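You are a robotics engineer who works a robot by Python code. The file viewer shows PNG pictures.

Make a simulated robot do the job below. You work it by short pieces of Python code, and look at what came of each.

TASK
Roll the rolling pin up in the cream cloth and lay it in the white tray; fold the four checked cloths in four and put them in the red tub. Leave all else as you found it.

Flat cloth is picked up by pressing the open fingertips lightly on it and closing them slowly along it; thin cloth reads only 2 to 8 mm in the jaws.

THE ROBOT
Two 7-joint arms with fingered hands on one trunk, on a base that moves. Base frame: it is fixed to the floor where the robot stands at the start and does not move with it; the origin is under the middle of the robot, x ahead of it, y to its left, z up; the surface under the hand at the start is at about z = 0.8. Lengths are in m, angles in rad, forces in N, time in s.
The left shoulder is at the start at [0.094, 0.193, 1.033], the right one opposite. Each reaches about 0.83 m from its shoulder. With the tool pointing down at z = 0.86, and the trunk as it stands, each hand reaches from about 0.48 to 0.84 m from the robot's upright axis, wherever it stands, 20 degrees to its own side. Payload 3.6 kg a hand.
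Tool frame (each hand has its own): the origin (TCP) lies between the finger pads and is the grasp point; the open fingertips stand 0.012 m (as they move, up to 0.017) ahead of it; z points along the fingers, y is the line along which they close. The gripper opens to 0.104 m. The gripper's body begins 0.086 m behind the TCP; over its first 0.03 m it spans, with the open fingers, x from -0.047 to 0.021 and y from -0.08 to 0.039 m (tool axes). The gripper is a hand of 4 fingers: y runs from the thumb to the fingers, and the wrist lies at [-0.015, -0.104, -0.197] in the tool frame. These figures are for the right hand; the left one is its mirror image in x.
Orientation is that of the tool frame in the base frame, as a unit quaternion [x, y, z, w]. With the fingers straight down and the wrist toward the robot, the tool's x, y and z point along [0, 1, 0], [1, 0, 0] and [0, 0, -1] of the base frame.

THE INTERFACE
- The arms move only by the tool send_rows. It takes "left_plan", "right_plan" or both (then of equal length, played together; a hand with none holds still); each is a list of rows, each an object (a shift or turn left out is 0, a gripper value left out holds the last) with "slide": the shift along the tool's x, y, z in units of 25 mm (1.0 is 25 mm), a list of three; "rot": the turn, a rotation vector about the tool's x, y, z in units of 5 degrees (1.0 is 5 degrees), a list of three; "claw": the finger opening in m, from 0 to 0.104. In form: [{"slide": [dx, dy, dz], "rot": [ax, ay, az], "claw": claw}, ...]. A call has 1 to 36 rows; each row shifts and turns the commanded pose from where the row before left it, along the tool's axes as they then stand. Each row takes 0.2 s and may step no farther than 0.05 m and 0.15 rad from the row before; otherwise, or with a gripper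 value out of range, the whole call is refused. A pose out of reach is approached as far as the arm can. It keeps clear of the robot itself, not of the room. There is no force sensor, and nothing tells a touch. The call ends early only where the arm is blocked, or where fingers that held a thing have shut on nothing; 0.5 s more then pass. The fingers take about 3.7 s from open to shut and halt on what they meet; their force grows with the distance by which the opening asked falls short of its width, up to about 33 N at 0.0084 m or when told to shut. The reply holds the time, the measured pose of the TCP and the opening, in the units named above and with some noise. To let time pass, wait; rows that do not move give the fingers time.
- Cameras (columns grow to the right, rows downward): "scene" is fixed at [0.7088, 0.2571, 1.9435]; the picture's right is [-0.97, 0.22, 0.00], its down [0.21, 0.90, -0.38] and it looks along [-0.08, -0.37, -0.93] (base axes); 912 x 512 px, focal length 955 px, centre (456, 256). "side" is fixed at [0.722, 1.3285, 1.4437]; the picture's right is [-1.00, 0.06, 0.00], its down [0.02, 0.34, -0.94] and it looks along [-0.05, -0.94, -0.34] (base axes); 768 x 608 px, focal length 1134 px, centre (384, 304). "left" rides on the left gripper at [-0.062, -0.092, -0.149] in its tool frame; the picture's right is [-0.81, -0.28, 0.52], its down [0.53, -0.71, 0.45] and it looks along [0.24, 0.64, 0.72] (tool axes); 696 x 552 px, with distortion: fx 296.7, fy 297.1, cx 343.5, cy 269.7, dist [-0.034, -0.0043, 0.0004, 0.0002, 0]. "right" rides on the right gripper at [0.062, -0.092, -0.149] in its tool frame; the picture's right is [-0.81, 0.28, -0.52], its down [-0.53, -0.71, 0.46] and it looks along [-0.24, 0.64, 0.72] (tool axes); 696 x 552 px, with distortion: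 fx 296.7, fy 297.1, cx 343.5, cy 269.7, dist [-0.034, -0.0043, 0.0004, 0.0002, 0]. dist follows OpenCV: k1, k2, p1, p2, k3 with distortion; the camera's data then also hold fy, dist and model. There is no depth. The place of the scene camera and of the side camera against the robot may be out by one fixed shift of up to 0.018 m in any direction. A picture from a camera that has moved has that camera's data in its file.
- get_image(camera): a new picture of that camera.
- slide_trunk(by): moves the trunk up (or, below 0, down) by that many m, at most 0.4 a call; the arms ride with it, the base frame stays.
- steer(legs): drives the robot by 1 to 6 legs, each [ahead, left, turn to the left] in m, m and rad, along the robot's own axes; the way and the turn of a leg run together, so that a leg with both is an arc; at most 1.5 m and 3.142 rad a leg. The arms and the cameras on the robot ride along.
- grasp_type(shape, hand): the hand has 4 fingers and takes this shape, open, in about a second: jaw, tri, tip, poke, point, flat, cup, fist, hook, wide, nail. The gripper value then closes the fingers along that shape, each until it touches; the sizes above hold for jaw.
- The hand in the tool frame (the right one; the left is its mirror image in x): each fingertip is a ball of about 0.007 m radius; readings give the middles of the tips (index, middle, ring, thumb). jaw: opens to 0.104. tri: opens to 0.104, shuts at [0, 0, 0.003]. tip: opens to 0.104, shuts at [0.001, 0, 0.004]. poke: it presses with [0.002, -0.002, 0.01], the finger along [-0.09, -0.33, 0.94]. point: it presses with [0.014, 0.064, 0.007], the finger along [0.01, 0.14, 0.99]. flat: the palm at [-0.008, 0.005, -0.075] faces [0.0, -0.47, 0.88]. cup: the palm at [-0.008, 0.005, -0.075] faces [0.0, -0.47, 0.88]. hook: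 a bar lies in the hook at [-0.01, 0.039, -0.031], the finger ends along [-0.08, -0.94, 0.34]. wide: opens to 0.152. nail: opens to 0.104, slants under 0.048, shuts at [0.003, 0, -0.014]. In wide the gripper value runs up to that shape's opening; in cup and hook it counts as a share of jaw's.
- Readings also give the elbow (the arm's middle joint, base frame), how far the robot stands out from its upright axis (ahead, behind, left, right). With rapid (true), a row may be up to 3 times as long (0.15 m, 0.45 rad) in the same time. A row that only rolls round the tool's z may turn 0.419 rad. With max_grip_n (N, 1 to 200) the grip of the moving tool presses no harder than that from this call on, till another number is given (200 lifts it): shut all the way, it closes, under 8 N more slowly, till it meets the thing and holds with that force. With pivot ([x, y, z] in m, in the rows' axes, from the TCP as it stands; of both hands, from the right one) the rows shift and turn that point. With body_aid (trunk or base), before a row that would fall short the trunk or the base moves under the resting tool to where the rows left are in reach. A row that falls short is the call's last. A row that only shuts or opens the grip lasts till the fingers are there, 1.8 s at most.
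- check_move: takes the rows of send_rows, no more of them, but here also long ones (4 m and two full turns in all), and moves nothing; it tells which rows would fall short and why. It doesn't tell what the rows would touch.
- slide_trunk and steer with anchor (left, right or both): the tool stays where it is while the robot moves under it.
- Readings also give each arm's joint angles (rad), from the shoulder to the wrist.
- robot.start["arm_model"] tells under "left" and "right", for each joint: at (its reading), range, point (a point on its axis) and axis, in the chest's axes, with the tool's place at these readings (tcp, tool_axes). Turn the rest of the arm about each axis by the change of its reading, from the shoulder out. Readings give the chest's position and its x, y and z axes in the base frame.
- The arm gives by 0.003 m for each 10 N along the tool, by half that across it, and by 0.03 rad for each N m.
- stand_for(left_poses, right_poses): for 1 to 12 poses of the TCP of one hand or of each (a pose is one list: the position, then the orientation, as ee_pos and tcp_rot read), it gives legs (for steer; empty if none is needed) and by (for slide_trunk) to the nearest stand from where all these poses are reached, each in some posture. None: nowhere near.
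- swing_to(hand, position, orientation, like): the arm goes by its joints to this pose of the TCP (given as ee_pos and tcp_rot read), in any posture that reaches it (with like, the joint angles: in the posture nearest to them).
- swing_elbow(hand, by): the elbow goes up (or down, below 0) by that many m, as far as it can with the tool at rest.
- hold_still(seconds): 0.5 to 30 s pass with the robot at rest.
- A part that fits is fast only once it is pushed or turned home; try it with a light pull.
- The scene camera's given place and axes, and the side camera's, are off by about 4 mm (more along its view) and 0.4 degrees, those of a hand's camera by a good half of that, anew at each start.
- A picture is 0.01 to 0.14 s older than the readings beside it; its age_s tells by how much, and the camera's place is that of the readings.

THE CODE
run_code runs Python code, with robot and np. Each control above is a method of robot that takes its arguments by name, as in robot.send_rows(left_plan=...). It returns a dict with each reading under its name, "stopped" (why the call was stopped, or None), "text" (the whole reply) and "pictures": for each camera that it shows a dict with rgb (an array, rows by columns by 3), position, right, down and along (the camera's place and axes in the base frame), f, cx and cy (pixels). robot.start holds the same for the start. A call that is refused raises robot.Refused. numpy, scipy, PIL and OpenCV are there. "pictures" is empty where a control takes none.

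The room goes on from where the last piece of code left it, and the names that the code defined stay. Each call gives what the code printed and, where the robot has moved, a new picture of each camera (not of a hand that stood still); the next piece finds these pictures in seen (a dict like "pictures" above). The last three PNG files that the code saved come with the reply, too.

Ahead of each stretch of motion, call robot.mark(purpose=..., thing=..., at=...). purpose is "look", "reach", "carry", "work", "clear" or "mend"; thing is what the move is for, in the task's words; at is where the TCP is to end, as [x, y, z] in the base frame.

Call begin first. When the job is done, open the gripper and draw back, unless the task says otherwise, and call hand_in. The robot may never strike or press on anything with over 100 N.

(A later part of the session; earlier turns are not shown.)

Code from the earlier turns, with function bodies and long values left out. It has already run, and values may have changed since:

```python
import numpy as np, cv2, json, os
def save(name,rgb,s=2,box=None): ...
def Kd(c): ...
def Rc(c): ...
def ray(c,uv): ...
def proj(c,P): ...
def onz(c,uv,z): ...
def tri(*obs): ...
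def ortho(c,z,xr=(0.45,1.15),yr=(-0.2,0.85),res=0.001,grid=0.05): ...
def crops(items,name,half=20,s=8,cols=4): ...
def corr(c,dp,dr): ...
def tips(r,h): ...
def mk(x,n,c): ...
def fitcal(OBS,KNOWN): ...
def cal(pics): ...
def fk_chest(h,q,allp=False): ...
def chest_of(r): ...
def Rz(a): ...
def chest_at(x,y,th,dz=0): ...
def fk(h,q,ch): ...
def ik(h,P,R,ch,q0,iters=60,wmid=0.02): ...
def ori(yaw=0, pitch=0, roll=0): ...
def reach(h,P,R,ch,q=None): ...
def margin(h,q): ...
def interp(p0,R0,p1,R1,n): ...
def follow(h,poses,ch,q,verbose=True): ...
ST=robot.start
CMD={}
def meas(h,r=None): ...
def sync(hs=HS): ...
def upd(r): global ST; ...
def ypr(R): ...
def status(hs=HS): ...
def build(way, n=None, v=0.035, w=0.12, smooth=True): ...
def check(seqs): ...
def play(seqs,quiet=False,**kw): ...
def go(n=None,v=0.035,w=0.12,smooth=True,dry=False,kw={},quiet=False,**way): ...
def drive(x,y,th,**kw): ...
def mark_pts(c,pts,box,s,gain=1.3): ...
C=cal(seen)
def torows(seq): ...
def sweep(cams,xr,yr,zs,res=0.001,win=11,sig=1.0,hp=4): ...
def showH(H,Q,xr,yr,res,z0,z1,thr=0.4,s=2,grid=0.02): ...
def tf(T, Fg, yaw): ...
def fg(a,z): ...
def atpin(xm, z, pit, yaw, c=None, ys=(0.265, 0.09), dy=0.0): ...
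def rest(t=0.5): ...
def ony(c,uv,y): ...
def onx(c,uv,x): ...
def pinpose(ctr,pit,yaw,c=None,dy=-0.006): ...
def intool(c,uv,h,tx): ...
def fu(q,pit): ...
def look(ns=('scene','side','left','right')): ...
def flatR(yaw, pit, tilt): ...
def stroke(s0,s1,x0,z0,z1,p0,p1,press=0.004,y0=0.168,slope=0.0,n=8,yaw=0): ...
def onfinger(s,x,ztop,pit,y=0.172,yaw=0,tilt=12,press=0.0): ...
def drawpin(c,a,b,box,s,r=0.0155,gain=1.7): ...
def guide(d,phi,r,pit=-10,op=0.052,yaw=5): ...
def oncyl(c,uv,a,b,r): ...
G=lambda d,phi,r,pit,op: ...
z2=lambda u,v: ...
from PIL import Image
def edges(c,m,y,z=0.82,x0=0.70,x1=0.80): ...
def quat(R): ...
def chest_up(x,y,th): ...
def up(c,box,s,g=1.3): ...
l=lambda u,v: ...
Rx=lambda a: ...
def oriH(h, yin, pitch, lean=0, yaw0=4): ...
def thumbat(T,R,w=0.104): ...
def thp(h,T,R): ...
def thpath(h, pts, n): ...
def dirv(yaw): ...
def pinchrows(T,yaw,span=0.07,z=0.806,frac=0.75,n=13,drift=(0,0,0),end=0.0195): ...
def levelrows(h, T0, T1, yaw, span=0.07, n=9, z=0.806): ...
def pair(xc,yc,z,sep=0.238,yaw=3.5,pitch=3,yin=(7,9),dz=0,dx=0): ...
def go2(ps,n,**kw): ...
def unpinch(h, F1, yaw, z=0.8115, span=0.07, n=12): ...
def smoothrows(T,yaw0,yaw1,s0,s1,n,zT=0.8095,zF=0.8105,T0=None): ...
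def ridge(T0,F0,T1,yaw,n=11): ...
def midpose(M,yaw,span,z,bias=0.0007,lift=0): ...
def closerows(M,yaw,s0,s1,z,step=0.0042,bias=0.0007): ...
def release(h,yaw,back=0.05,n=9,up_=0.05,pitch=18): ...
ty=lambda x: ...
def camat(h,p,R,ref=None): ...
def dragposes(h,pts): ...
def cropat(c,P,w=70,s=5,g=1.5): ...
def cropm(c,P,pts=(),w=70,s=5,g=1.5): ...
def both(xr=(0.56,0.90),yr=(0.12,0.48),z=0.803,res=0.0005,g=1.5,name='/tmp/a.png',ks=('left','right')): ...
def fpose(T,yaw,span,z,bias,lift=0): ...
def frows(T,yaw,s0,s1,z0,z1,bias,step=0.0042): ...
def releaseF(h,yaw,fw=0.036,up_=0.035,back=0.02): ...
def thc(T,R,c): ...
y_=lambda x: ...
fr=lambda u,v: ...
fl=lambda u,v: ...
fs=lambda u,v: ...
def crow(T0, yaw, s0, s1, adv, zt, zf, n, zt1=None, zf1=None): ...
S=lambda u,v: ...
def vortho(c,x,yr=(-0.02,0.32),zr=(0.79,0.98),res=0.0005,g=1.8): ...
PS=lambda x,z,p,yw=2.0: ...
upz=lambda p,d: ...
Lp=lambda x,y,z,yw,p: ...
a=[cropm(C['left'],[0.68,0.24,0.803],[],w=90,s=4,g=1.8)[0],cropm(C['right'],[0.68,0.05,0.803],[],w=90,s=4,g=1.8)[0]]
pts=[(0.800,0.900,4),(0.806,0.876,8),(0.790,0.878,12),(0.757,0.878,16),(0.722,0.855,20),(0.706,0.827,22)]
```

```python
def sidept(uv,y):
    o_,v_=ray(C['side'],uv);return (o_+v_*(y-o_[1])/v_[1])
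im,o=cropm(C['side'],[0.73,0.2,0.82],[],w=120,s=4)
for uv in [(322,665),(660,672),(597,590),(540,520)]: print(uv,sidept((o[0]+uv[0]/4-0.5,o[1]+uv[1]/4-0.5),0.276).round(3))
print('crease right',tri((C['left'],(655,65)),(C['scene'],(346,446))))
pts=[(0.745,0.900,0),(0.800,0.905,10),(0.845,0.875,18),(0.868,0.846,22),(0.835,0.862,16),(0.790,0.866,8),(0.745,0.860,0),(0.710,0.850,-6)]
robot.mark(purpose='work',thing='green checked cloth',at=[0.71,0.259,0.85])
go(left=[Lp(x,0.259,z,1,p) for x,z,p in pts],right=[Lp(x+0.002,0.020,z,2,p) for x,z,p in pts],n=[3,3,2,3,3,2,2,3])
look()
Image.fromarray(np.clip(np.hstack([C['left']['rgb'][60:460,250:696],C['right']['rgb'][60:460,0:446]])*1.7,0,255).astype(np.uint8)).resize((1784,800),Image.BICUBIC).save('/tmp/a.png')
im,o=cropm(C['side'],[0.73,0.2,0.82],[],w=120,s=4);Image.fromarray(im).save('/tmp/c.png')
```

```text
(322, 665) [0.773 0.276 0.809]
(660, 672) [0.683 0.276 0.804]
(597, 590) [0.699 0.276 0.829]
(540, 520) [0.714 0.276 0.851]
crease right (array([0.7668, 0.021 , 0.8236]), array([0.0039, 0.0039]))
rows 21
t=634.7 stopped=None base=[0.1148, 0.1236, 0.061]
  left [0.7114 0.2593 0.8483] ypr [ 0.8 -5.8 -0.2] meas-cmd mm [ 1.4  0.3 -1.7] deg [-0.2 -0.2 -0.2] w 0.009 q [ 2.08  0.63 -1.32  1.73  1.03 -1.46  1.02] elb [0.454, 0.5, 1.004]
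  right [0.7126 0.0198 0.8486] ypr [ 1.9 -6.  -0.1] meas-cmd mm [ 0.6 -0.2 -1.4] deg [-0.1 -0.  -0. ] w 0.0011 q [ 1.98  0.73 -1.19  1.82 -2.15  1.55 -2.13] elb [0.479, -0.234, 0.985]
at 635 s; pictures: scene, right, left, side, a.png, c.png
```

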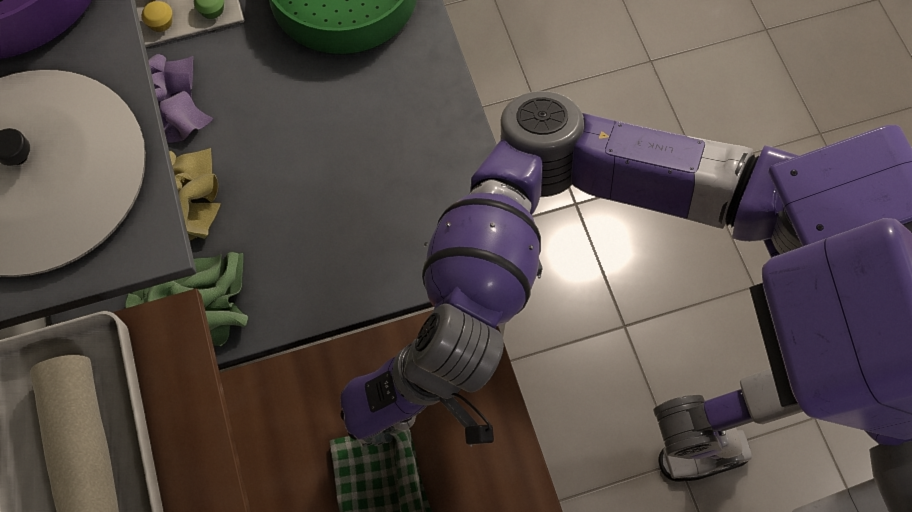

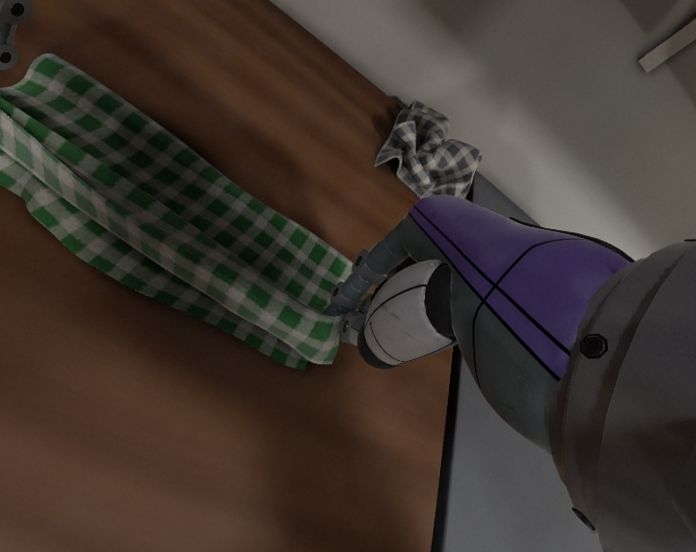

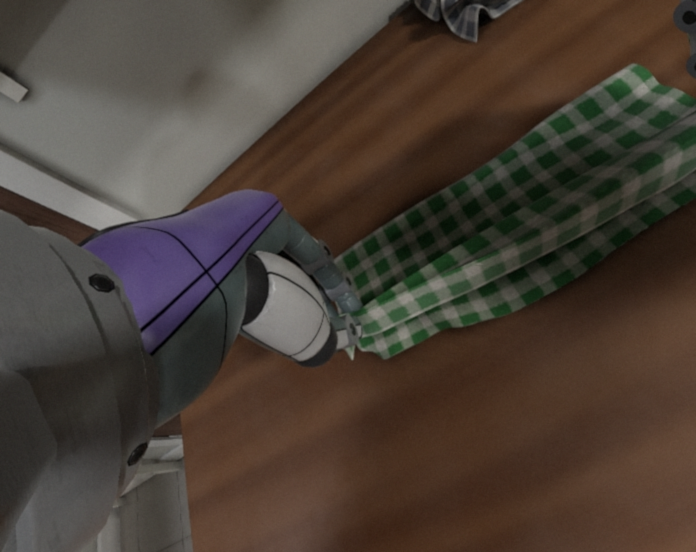

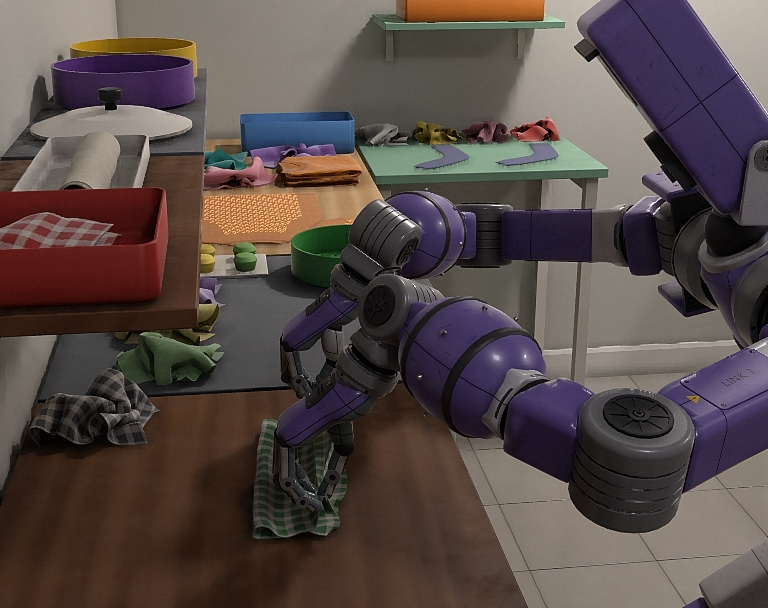

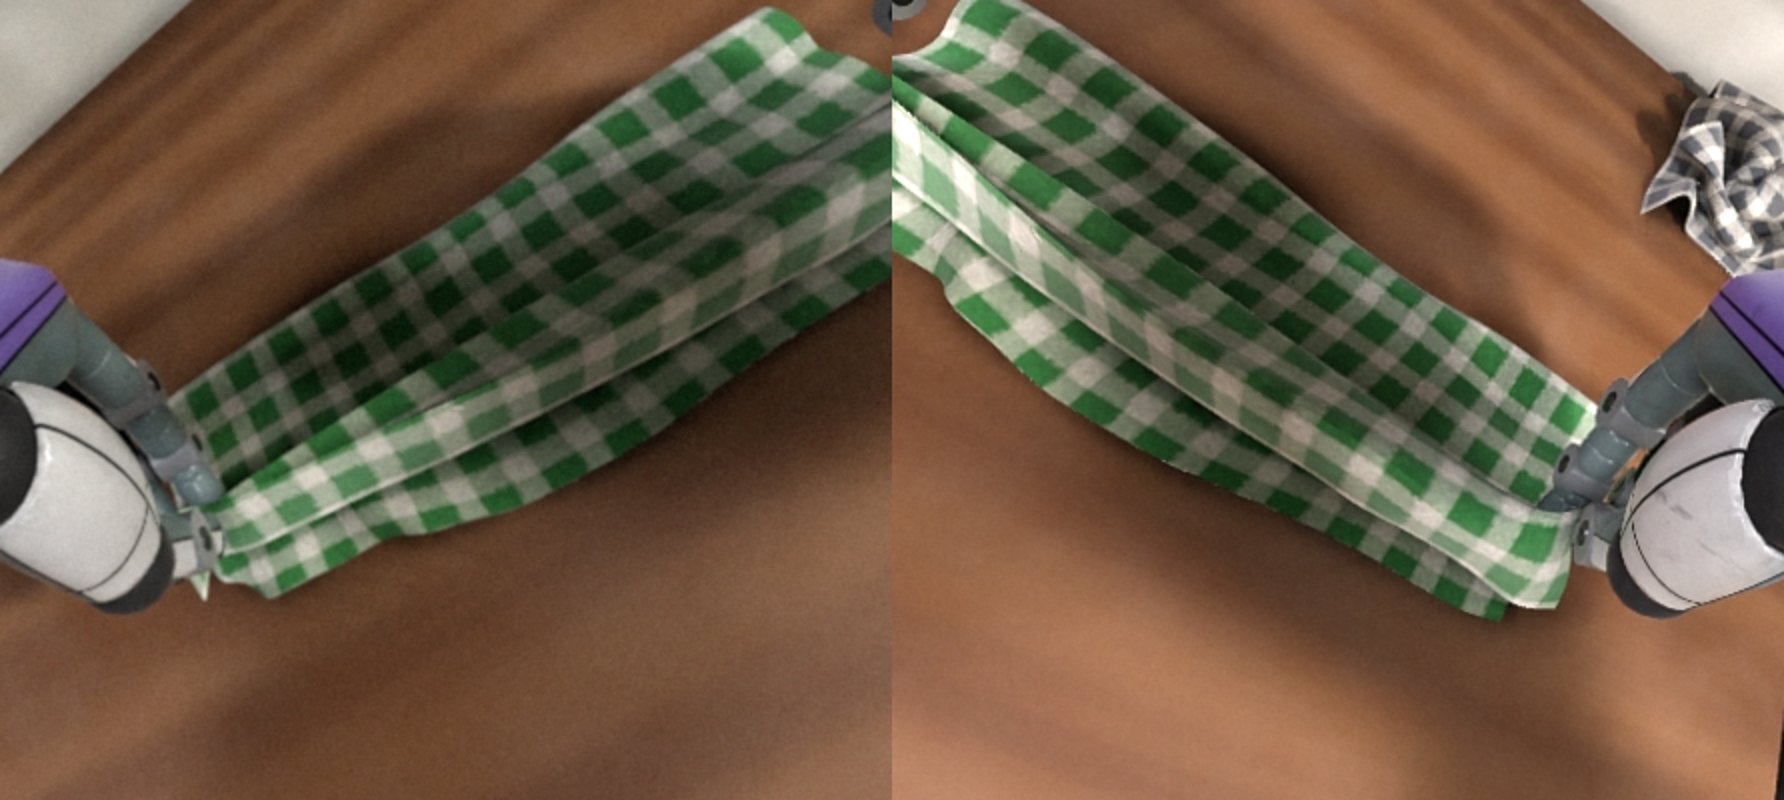

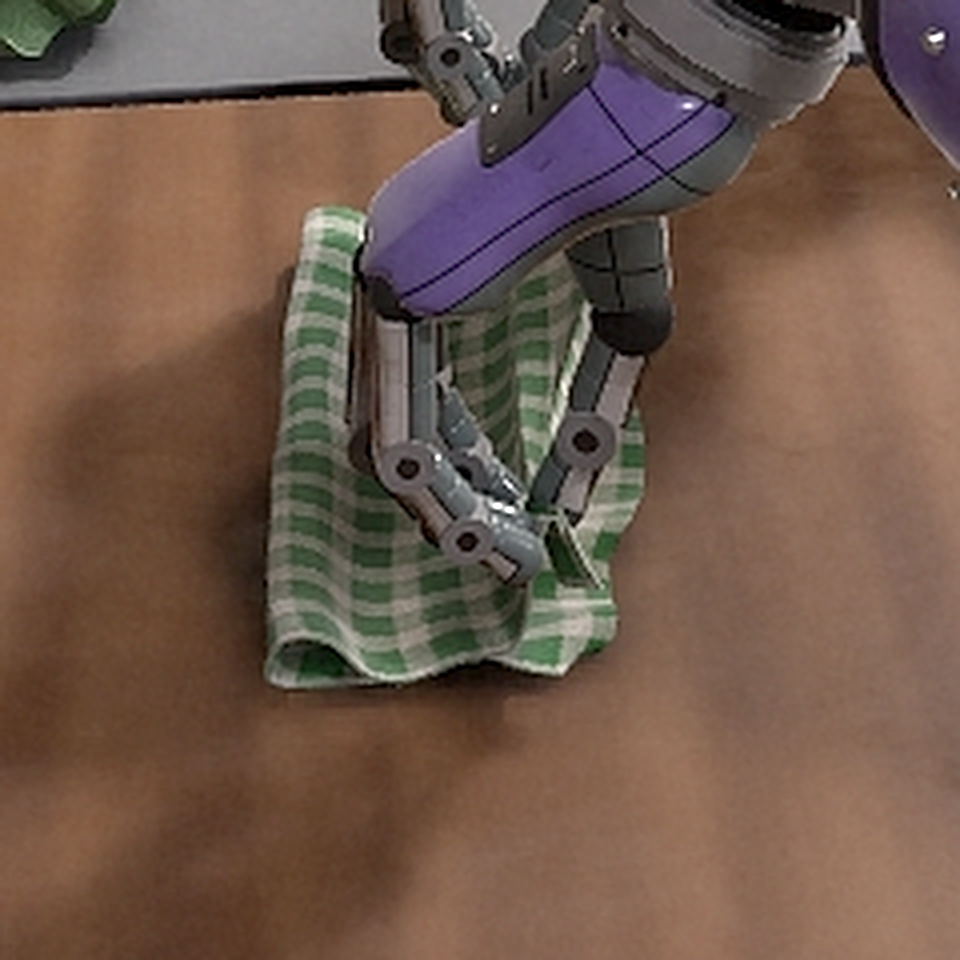

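```python
for nm,ob in [('hem L',(C['left'],(385,358))),('hem R',(C['right'],(305,369))),('hem mid',(C['left'],(520,310)))]: print(nm,onz(ob[0],ob[1],0.803).round(3))
pts=[(0.745,0.893,0),(0.795,0.900,8),(0.842,0.872,14),(0.805,0.866,2),(0.772,0.854,-14),(0.762,0.846,-25)]
robot.mark(purpose='work',thing='green checked cloth',at=[0.762,0.259,0.846])
go(left=[Lp(x,0.259,z,1,p) for x,z,p in pts],right=[Lp(x+0.002,0.020,z,2,p) for x,z,p in pts],n=[3,2,3,3,3,3])
look()
Image.fromarray(np.clip(np.hstack([C['left']['rgb'][100:500,250:696],C['right']['rgb'][100:500,0:446]])*1.7,0,255).astype(np.uint8)).resize((1784,800),Image.BICUBIC).save('/tmp/a.png')
im,o=cropm(C['side'],[0.75,0.2,0.82],[],w=120,s=4);Image.fromarray(im).save('/tmp/c.png')
```

```text
hem L [0.695 0.258 0.803]
hem R [0.695 0.015 0.803]
hem mid [0.682 0.166 0.803]
rows 17
t=638.6 stopped=None base=[0.1147, 0.1236, 0.061]
  left [0.7632 0.2593 0.8446] ypr [  0.9 -24.6   0.1] meas-cmd mm [ 1.2  0.3 -1.4] deg [ 0.1 -0.4 -0.2] w 0.0081 q [ 2.15  0.3  -1.31  0.98  1.26 -1.57  0.59] elb [0.498, 0.408, 1.023]
  right [0.7644 0.0203 0.8451] ypr [  2.1 -24.9   0. ] meas-cmd mm [ 0.4  0.3 -0.9] deg [ 0.  -0.1  0.1] w 0.0011 q [ 2.09  0.45 -1.2   1.13 -1.94  1.64 -2.5 ] elb [0.519, -0.154, 1.007]
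at 639 s; pictures: scene, right, left, side, a.png, c.png
```

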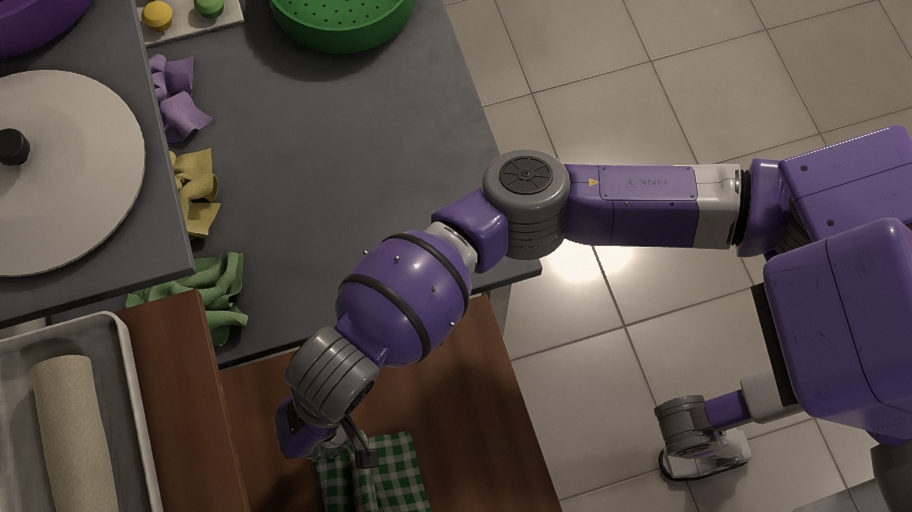

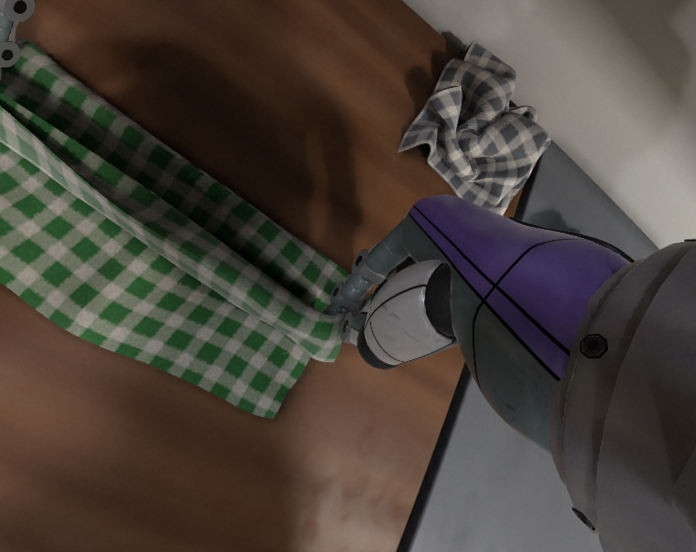

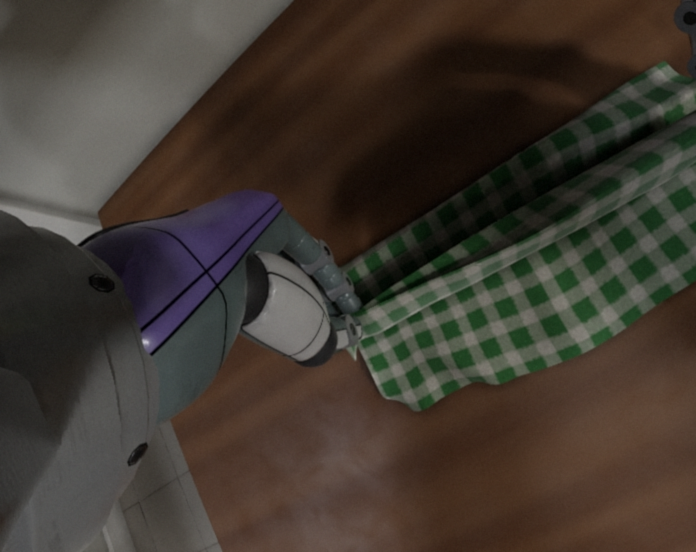

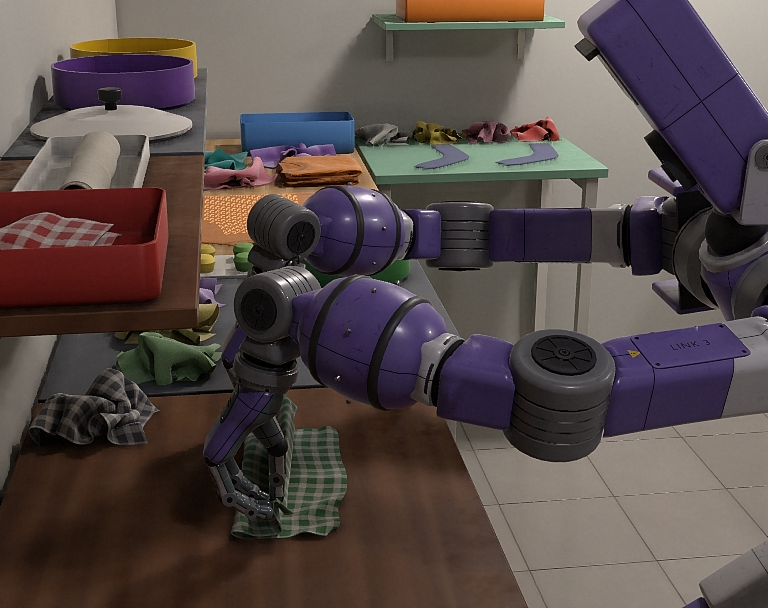

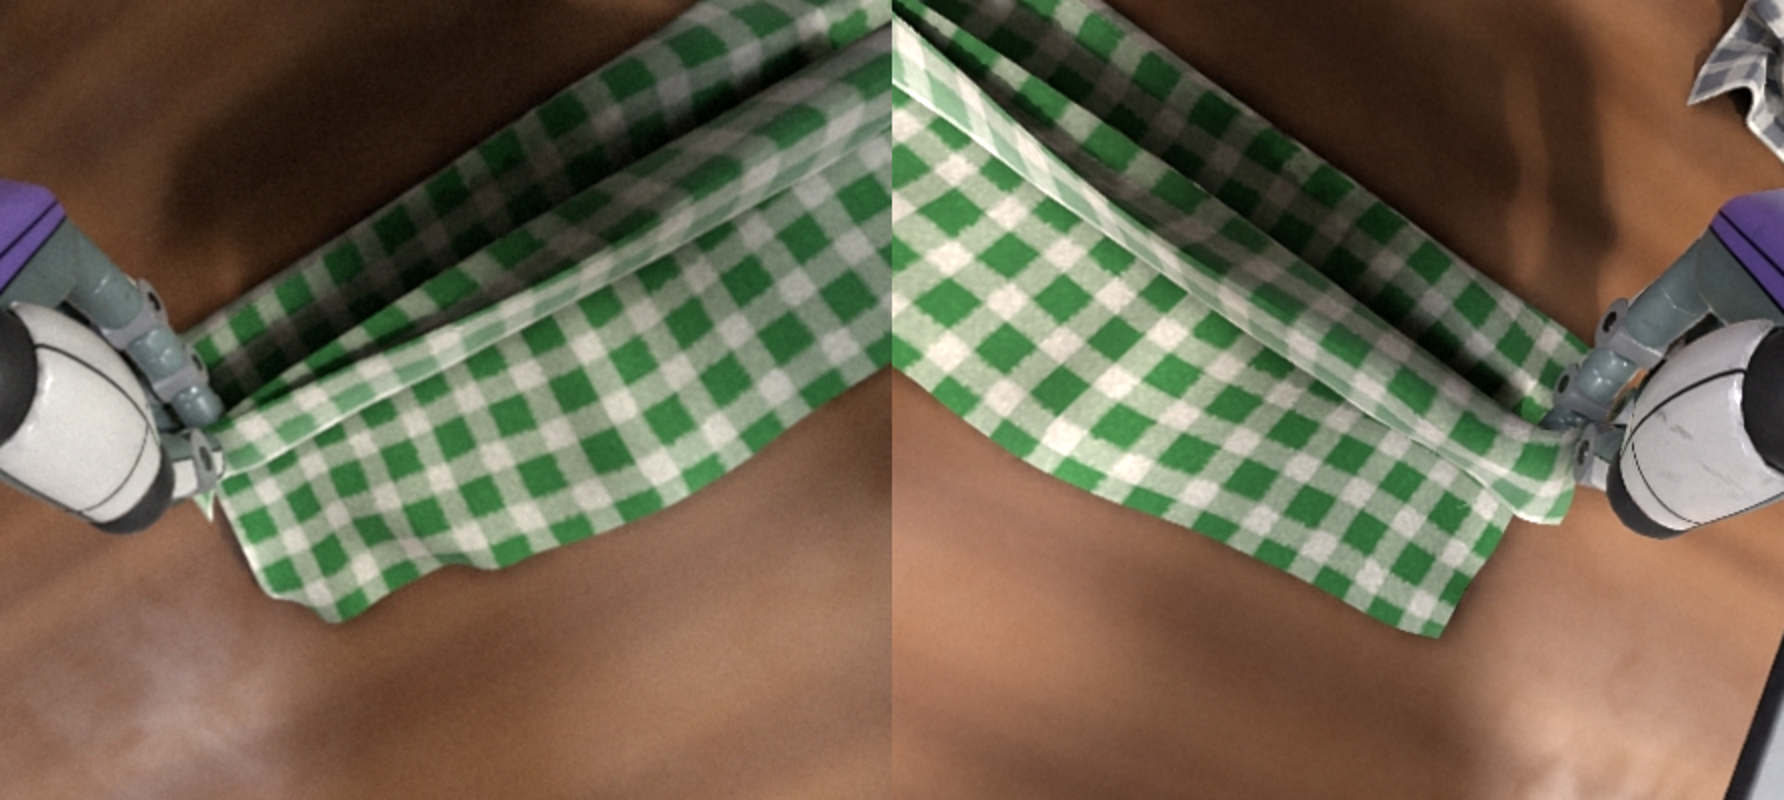

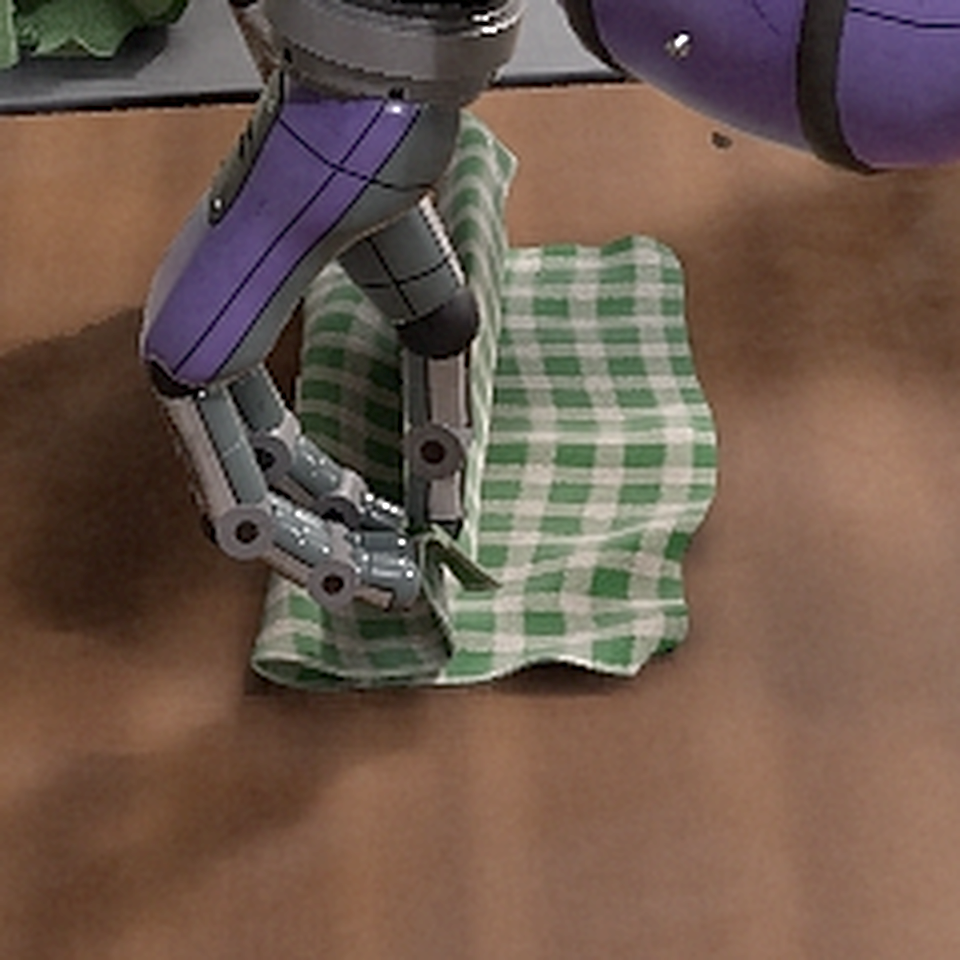

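```python
def relB(p,R,c=0.036):
    q=p+R@np.array([0,-c/2,0]);return (q,R,c)
Ls=[Lp(0.736,0.259,0.844,1,-25),Lp(0.738,0.259,0.830,1,-25)];Rs=[Lp(0.738,0.020,0.844,2,-25),Lp(0.740,0.020,0.830,2,-25)]
Ls.append(relB(Ls[-1][0],Ls[-1][1]));Rs.append(relB(Rs[-1][0],Rs[-1][1]))
Ls.append((Ls[-1][0]+[-0.008,0,0.02],ori(1,-18),0.04));Rs.append((Rs[-1][0]+[-0.008,0,0.02],ori(2,-18),0.04))
Ls.append((np.array([0.70,0.259,0.90]),ori(-4,-2),0.05));Rs.append((np.array([0.69,0.0,0.90]),ori(6,-2),0.05))
robot.mark(purpose='clear',thing='green checked cloth',at=[0.70,0.259,0.90])
go(left=Ls,right=Rs,n=[2,2,7,2,3],kw=dict(max_grip_n=200))
look()
both((0.58,0.88),(-0.04,0.34),0.805,0.0005,1.6,'/tmp/a.png',('left','right'))
im,o=cropm(C['side'],[0.75,0.2,0.82],[],w=120,s=4);Image.fromarray(im).save('/tmp/c.png')
```

```text
rows 16
t=642.8 stopped=None base=[0.1147, 0.1236, 0.061]
  left [0.7007 0.2592 0.8986] ypr [-3.9 -1.8  0.3] meas-cmd mm [ 0.7  0.2 -1.4] deg [ 0.2 -0.2  0.1] w 0.0488 q [ 2.13  0.67 -1.26  1.82  1.07 -1.5   0.96] elb [0.447, 0.511, 1.021]
  right [ 0.6903 -0.0008  0.8992] ypr [ 6.2 -1.7 -0.2] meas-cmd mm [ 0.3 -0.8 -0.8] deg [-0.1 -0.3  0.2] w 0.0488 q [ 2.03  0.85 -1.13  1.97 -2.08  1.57 -2.18] elb [0.459, -0.264, 1.005]
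at 643 s; pictures: scene, right, left, side, a.png, c.png
```

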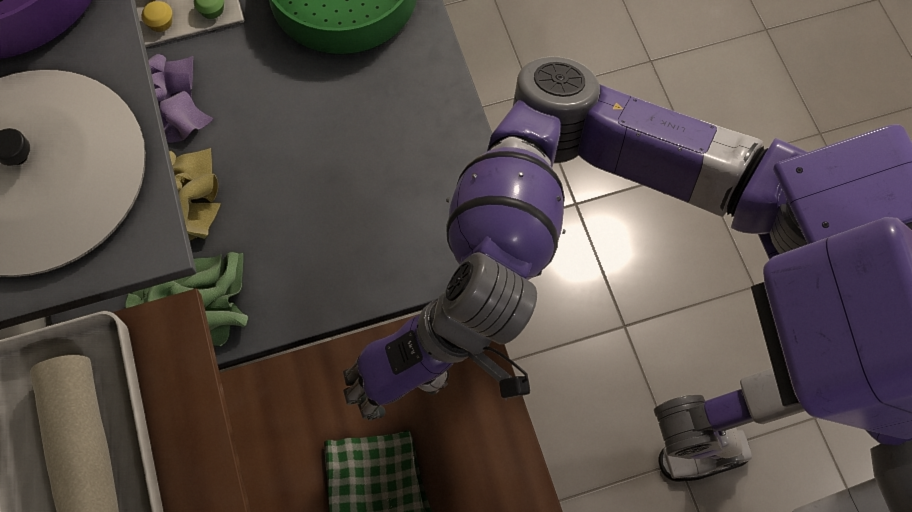

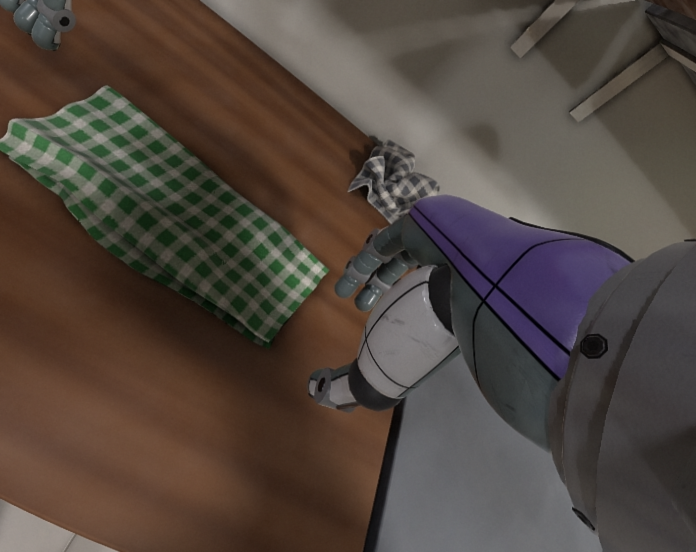

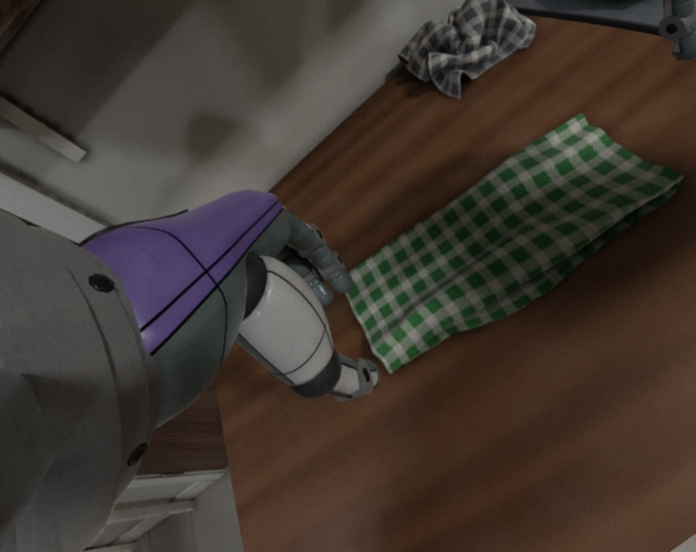

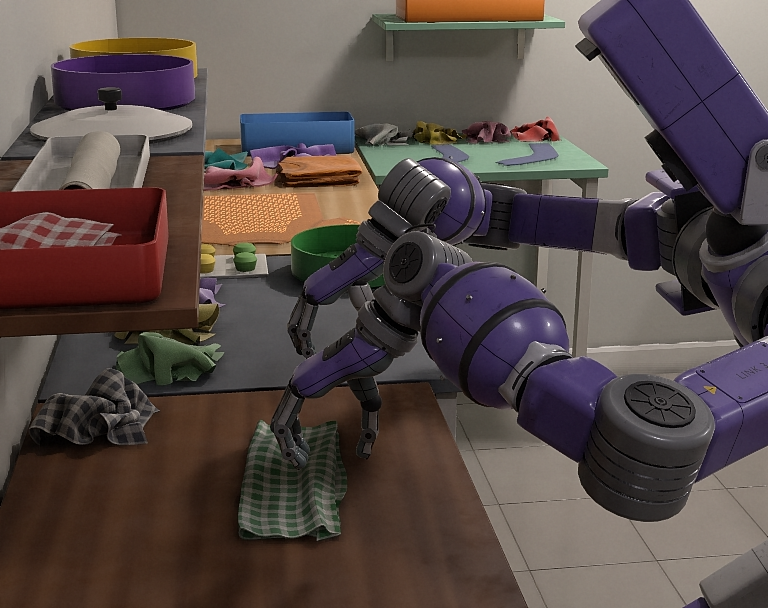

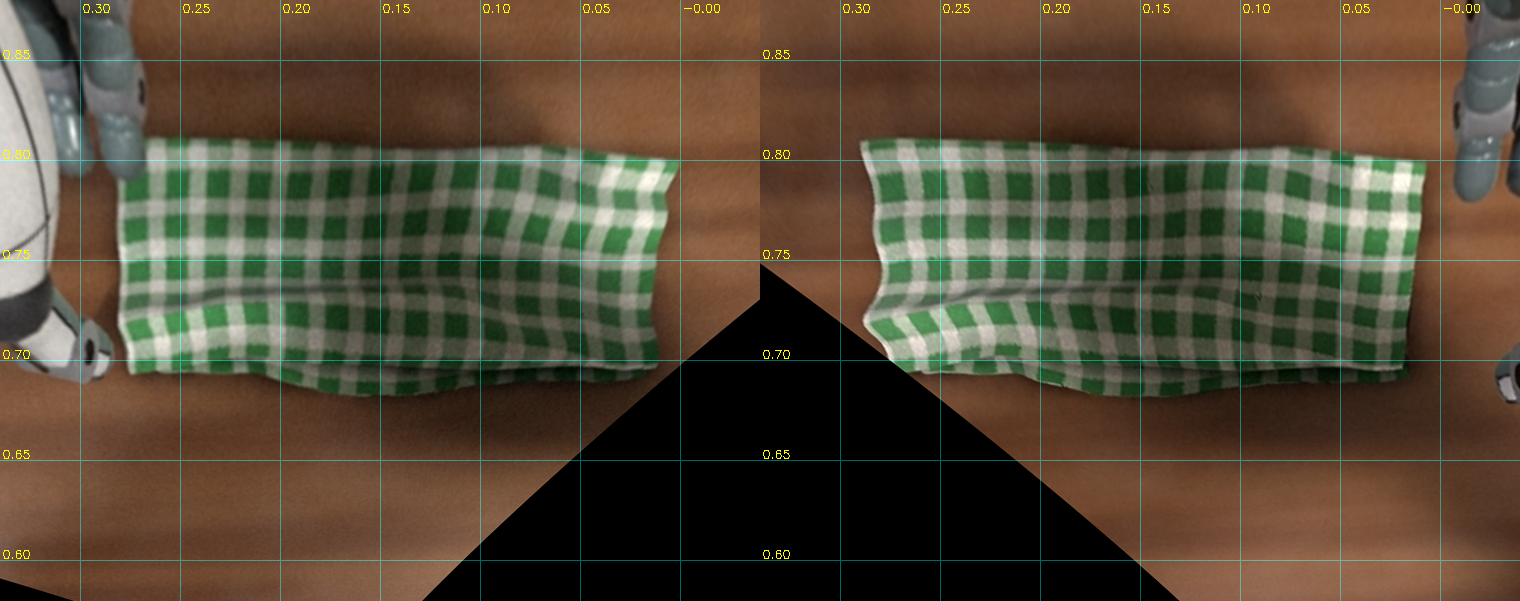

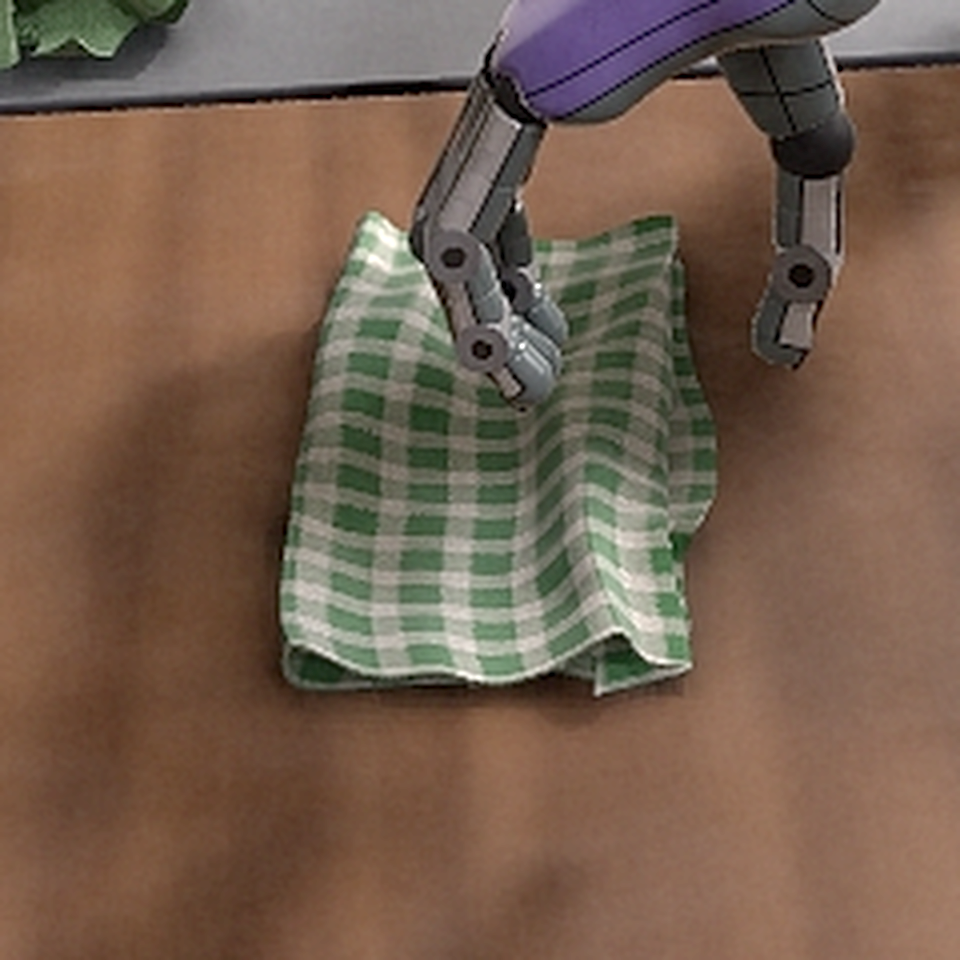

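```python
Y2=-91;s0=0.078
M=np.array([0.750,0.146+0.004]);T2=M-dirv(Y2)[:2]*s0/2
print(T2)
Z2=0.8090;B2=0.0
pre=fpose(T2,Y2,s0,Z2,B2,0.03);dn=fpose(T2,Y2,s0,Z2,B2)
Ra=(np.array([0.665,-0.175,0.93]),ori(20,12),0.05)
mid=(np.array([0.725,0.215,0.895]),ori(-45,0),0.058)
Rm=(np.array([0.675,-0.11,0.925]),ori(15,7),0.05)
go(left=[mid,pre,dn],right=[Rm,Ra,Ra],n=[6,7,3],dry=True)
robot.mark(purpose='reach',thing='green checked cloth',at=[float(v) for v in dn[0]])
go(left=[mid,pre,dn],right=[Rm,Ra,Ra],n=[6,7,3])
rows=crow(T2,Y2,s0,0.046,0.008,Z2,Z2,8)[1:]
go(left=rows,n=[1]*len(rows),smooth=False)
print(tips(ST,'left'))
look()
both((0.62,0.88),(-0.04,0.34),0.805,0.0005,1.6,'/tmp/a.png',('left','right'))
Image.fromarray(np.hstack([cropm(C['side'],[0.75,0.15,0.82],[],w=90,s=4)[0],cropm(C['left'],tips(ST,'left')[3],[],w=120,s=3,g=1.7)[0]])).save('/tmp/c.png')
```

```text
[0.7507 0.189 ]
rows 17 every row is in reach
left fingertips at the last pose, as now bent (base frame): [[0.745, 0.119, 0.808], [0.762, 0.118, 0.808], [0.779, 0.118, 0.812], [0.753, 0.182, 0.808]]
right fingertips at the last pose, as now bent (base frame): [[0.694, -0.159, 0.932], [0.7, -0.175, 0.932], [0.706, -0.19, 0.935], [0.636, -0.186, 0.919]]
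rows 17
t=646.7 stopped=None base=[0.1147, 0.1236, 0.061]
  left [0.7512 0.1499 0.8141] ypr [-90.8   0.9   0.2] meas-cmd mm [ 1.2 -0.1  1.6] deg [-0.2 -0.2  0.2] w 0.0607 q [ 2.01  0.18 -1.16  0.8   1.76 -1.39 -1.1 ] elb [0.502, 0.37, 0.983]
  right [ 0.6657 -0.1758  0.9295] ypr [20.1 12.1  0.1] meas-cmd mm [ 0.7 -0.8 -0.5] deg [ 0.1 -0.1  0.1] w 0.0488 q [ 1.84  1.51 -0.96  2.02 -1.69  0.97 -2.87] elb [0.287, -0.368, 1.031]
rows 8
t=648.8 stopped=None base=[0.1148, 0.1236, 0.061]
  left [0.751  0.1585 0.8117] ypr [-90.8   1.1   0.2] meas-cmd mm [ 0.9  0.4 -0.8] deg [ 0.1 -0.2  0.2] w 0.0242 q [ 2.    0.2  -1.15  0.82  1.76 -1.39 -1.11] elb [0.501, 0.378, 0.981]
[[0.7463 0.1463 0.8106]
 [0.7613 0.1421 0.8108]
 [0.7777 0.14   0.8121]
 [0.7491 0.1614 0.8144]]
at 649 s; pictures: scene, right, left, side, a.png, c.png
```

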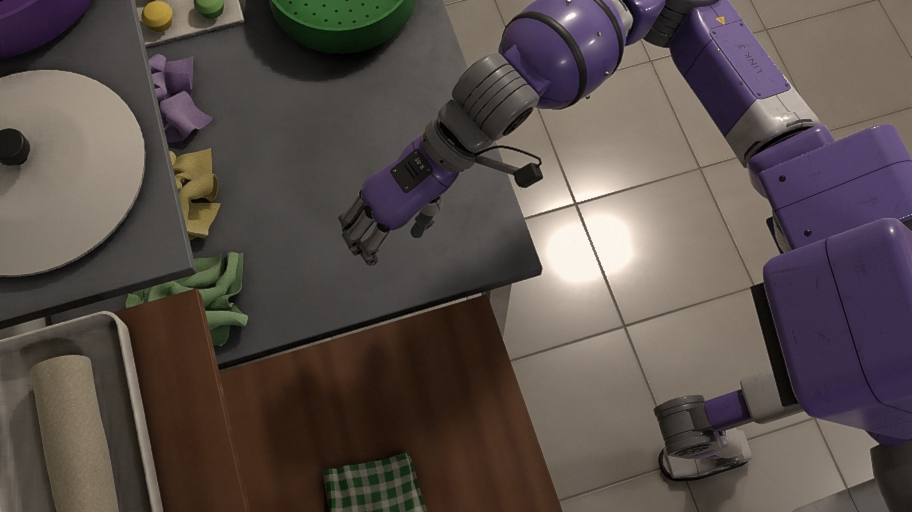

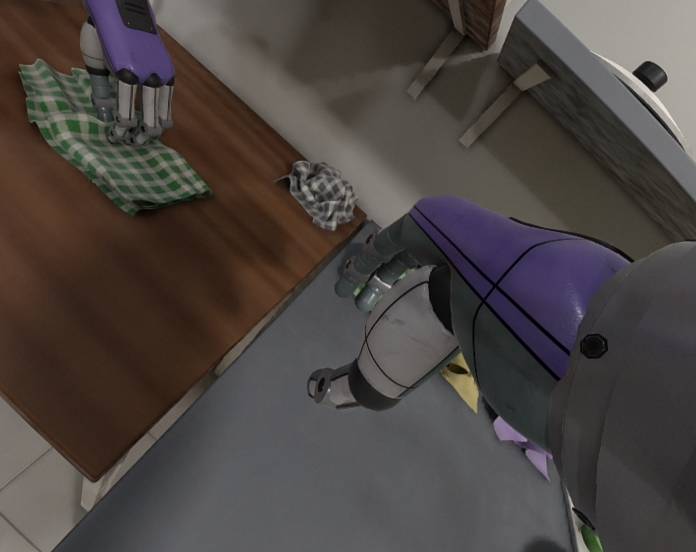

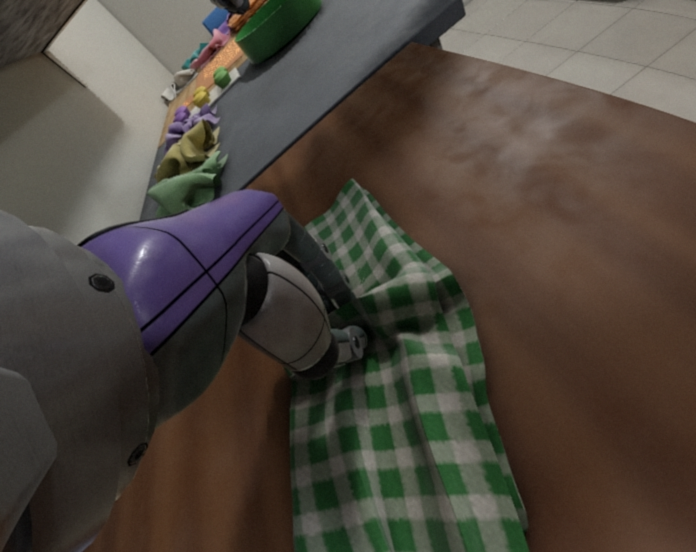

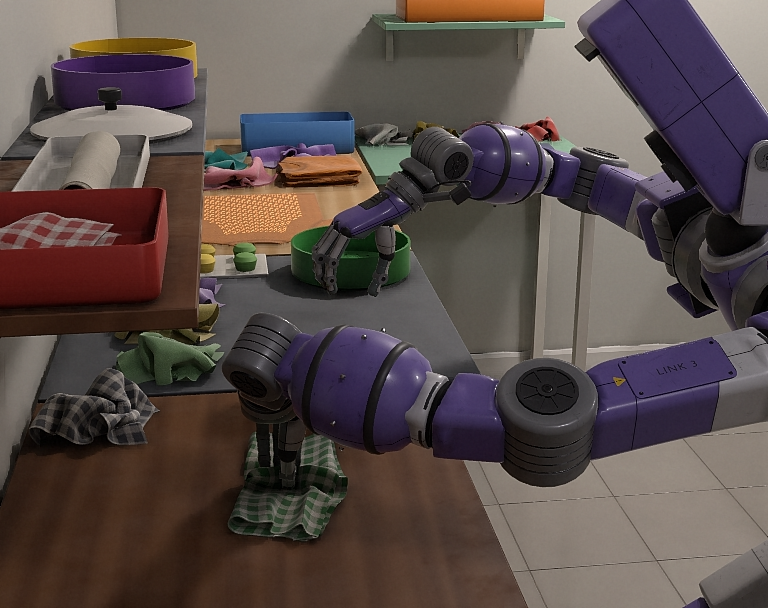

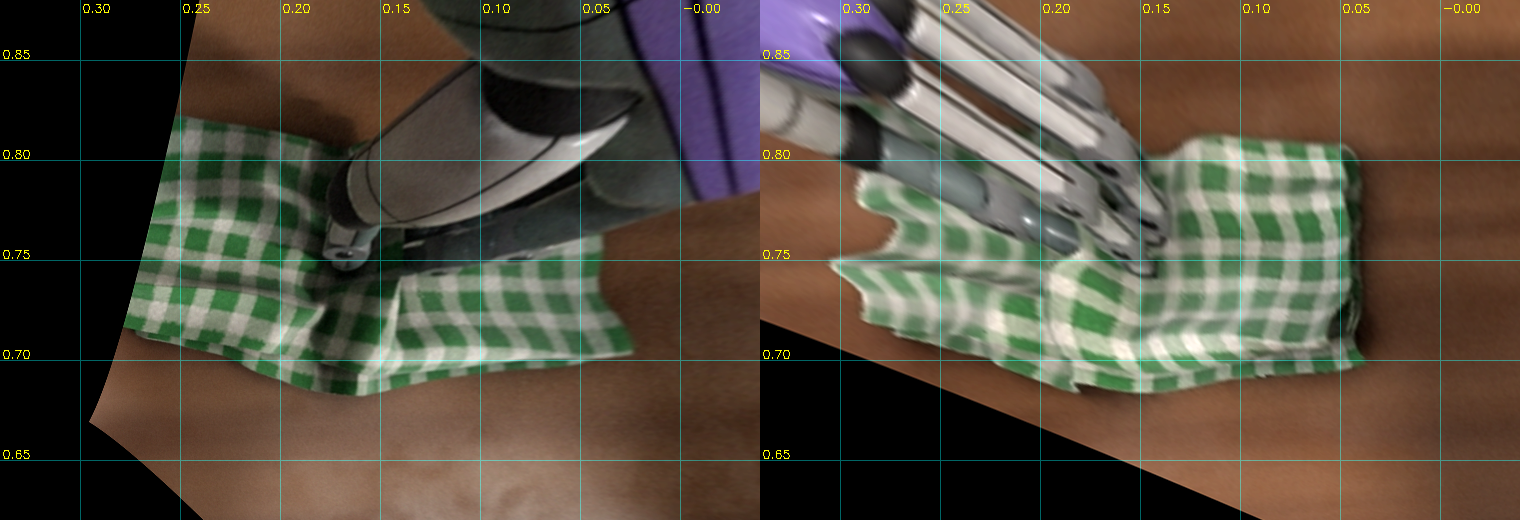

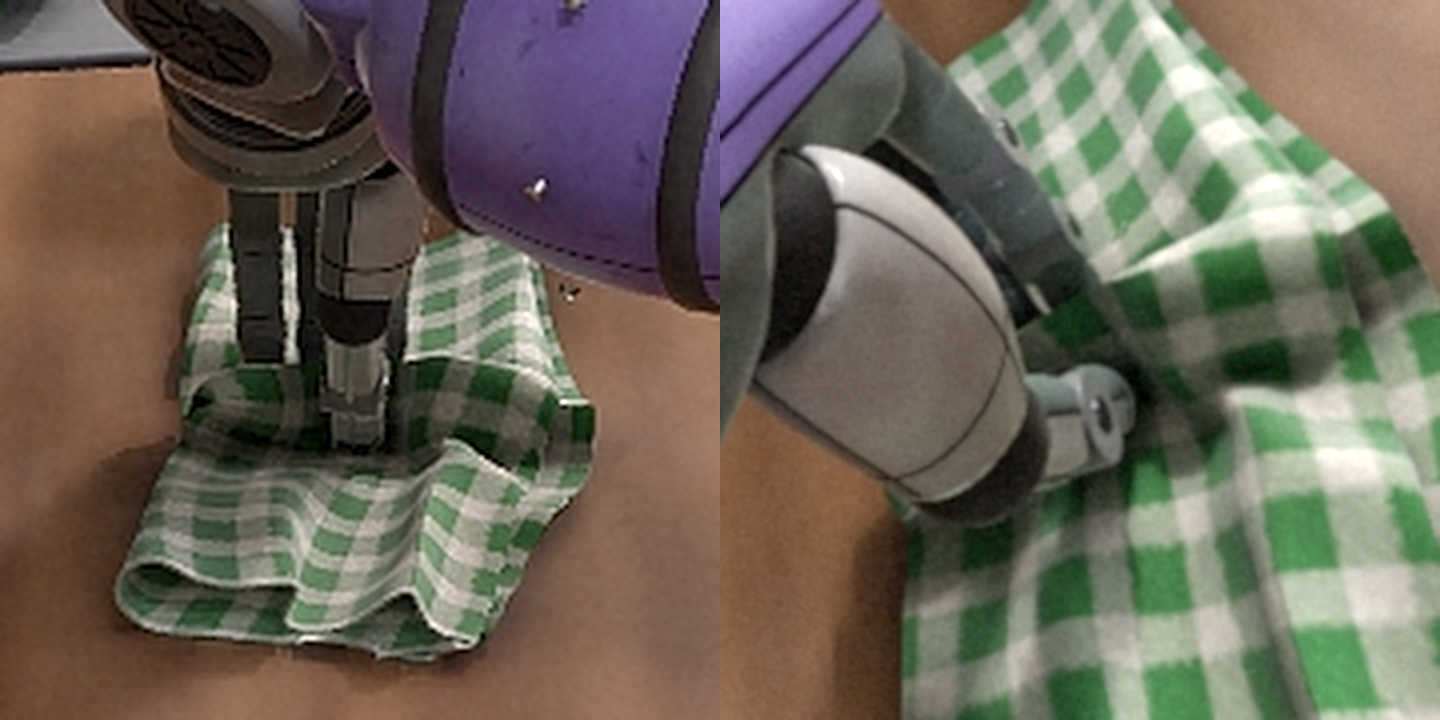

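```python
T=T2+dirv(Y2)[:2]*0.008
rows=crow(T,Y2,0.046,0.024,0.006,Z2,Z2,5,Z2+0.0008,Z2+0.0008)[1:]
robot.mark(purpose='work',thing='green checked cloth',at=[0.735,0.16,0.955])
go(left=rows,n=[1]*len(rows),smooth=False)
p,R=CMD['left']
go(left=[(p,R,0.0)],n=[1],smooth=False,kw=dict(max_grip_n=12))
go(left=[(p+[0,0,0.02],R,0.0),(p+[-0.003,0,0.08],R,0.0),(np.array([0.730,p[1],0.955]),ori(-75,2),0.0)],n=[2,3,4])
look()
Image.fromarray(np.hstack([cropm(C['side'],[0.73,0.16,0.89],[],w=90,s=4,g=2)[0],cropm(C['right'],[0.73,0.16,0.89],[],w=90,s=4,g=2)[0]])).save('/tmp/c.png')
```

```text
rows 5
t=650.9 stopped=None base=[0.1148, 0.1236, 0.061]
  left [0.7518 0.163  0.8126] ypr [-90.8   2.4   0.1] meas-cmd mm [ 1.6 -0.1 -0.7] deg [-0.  -0.1  0.2] w 0.0114 q [ 2.    0.21 -1.14  0.81  1.77 -1.4  -1.13] elb [0.5, 0.381, 0.979]
rows 1
t=651.9 stopped=None base=[0.1148, 0.1236, 0.061]
  left [0.7521 0.1627 0.8138] ypr [-90.8   2.5   0.2] meas-cmd mm [ 1.9 -0.4  0.5] deg [-0.1 -0.2  0.2] w 0.0059 q [ 2.    0.21 -1.14  0.82  1.77 -1.4  -1.13] elb [0.5, 0.381, 0.979]
rows 9
t=654.1 stopped=None base=[0.1147, 0.1236, 0.061]
  left [0.731  0.1635 0.9541] ypr [-74.9   2.5   0.3] meas-cmd mm [ 1.   0.4 -0.9] deg [-0.4 -0.4  0.1] w 0.0059 q [ 2.18  0.35 -1.1   1.16  1.74 -1.4  -0.57] elb [0.492, 0.425, 1.038]
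at 655 s; pictures: scene, left, side, c.png
```

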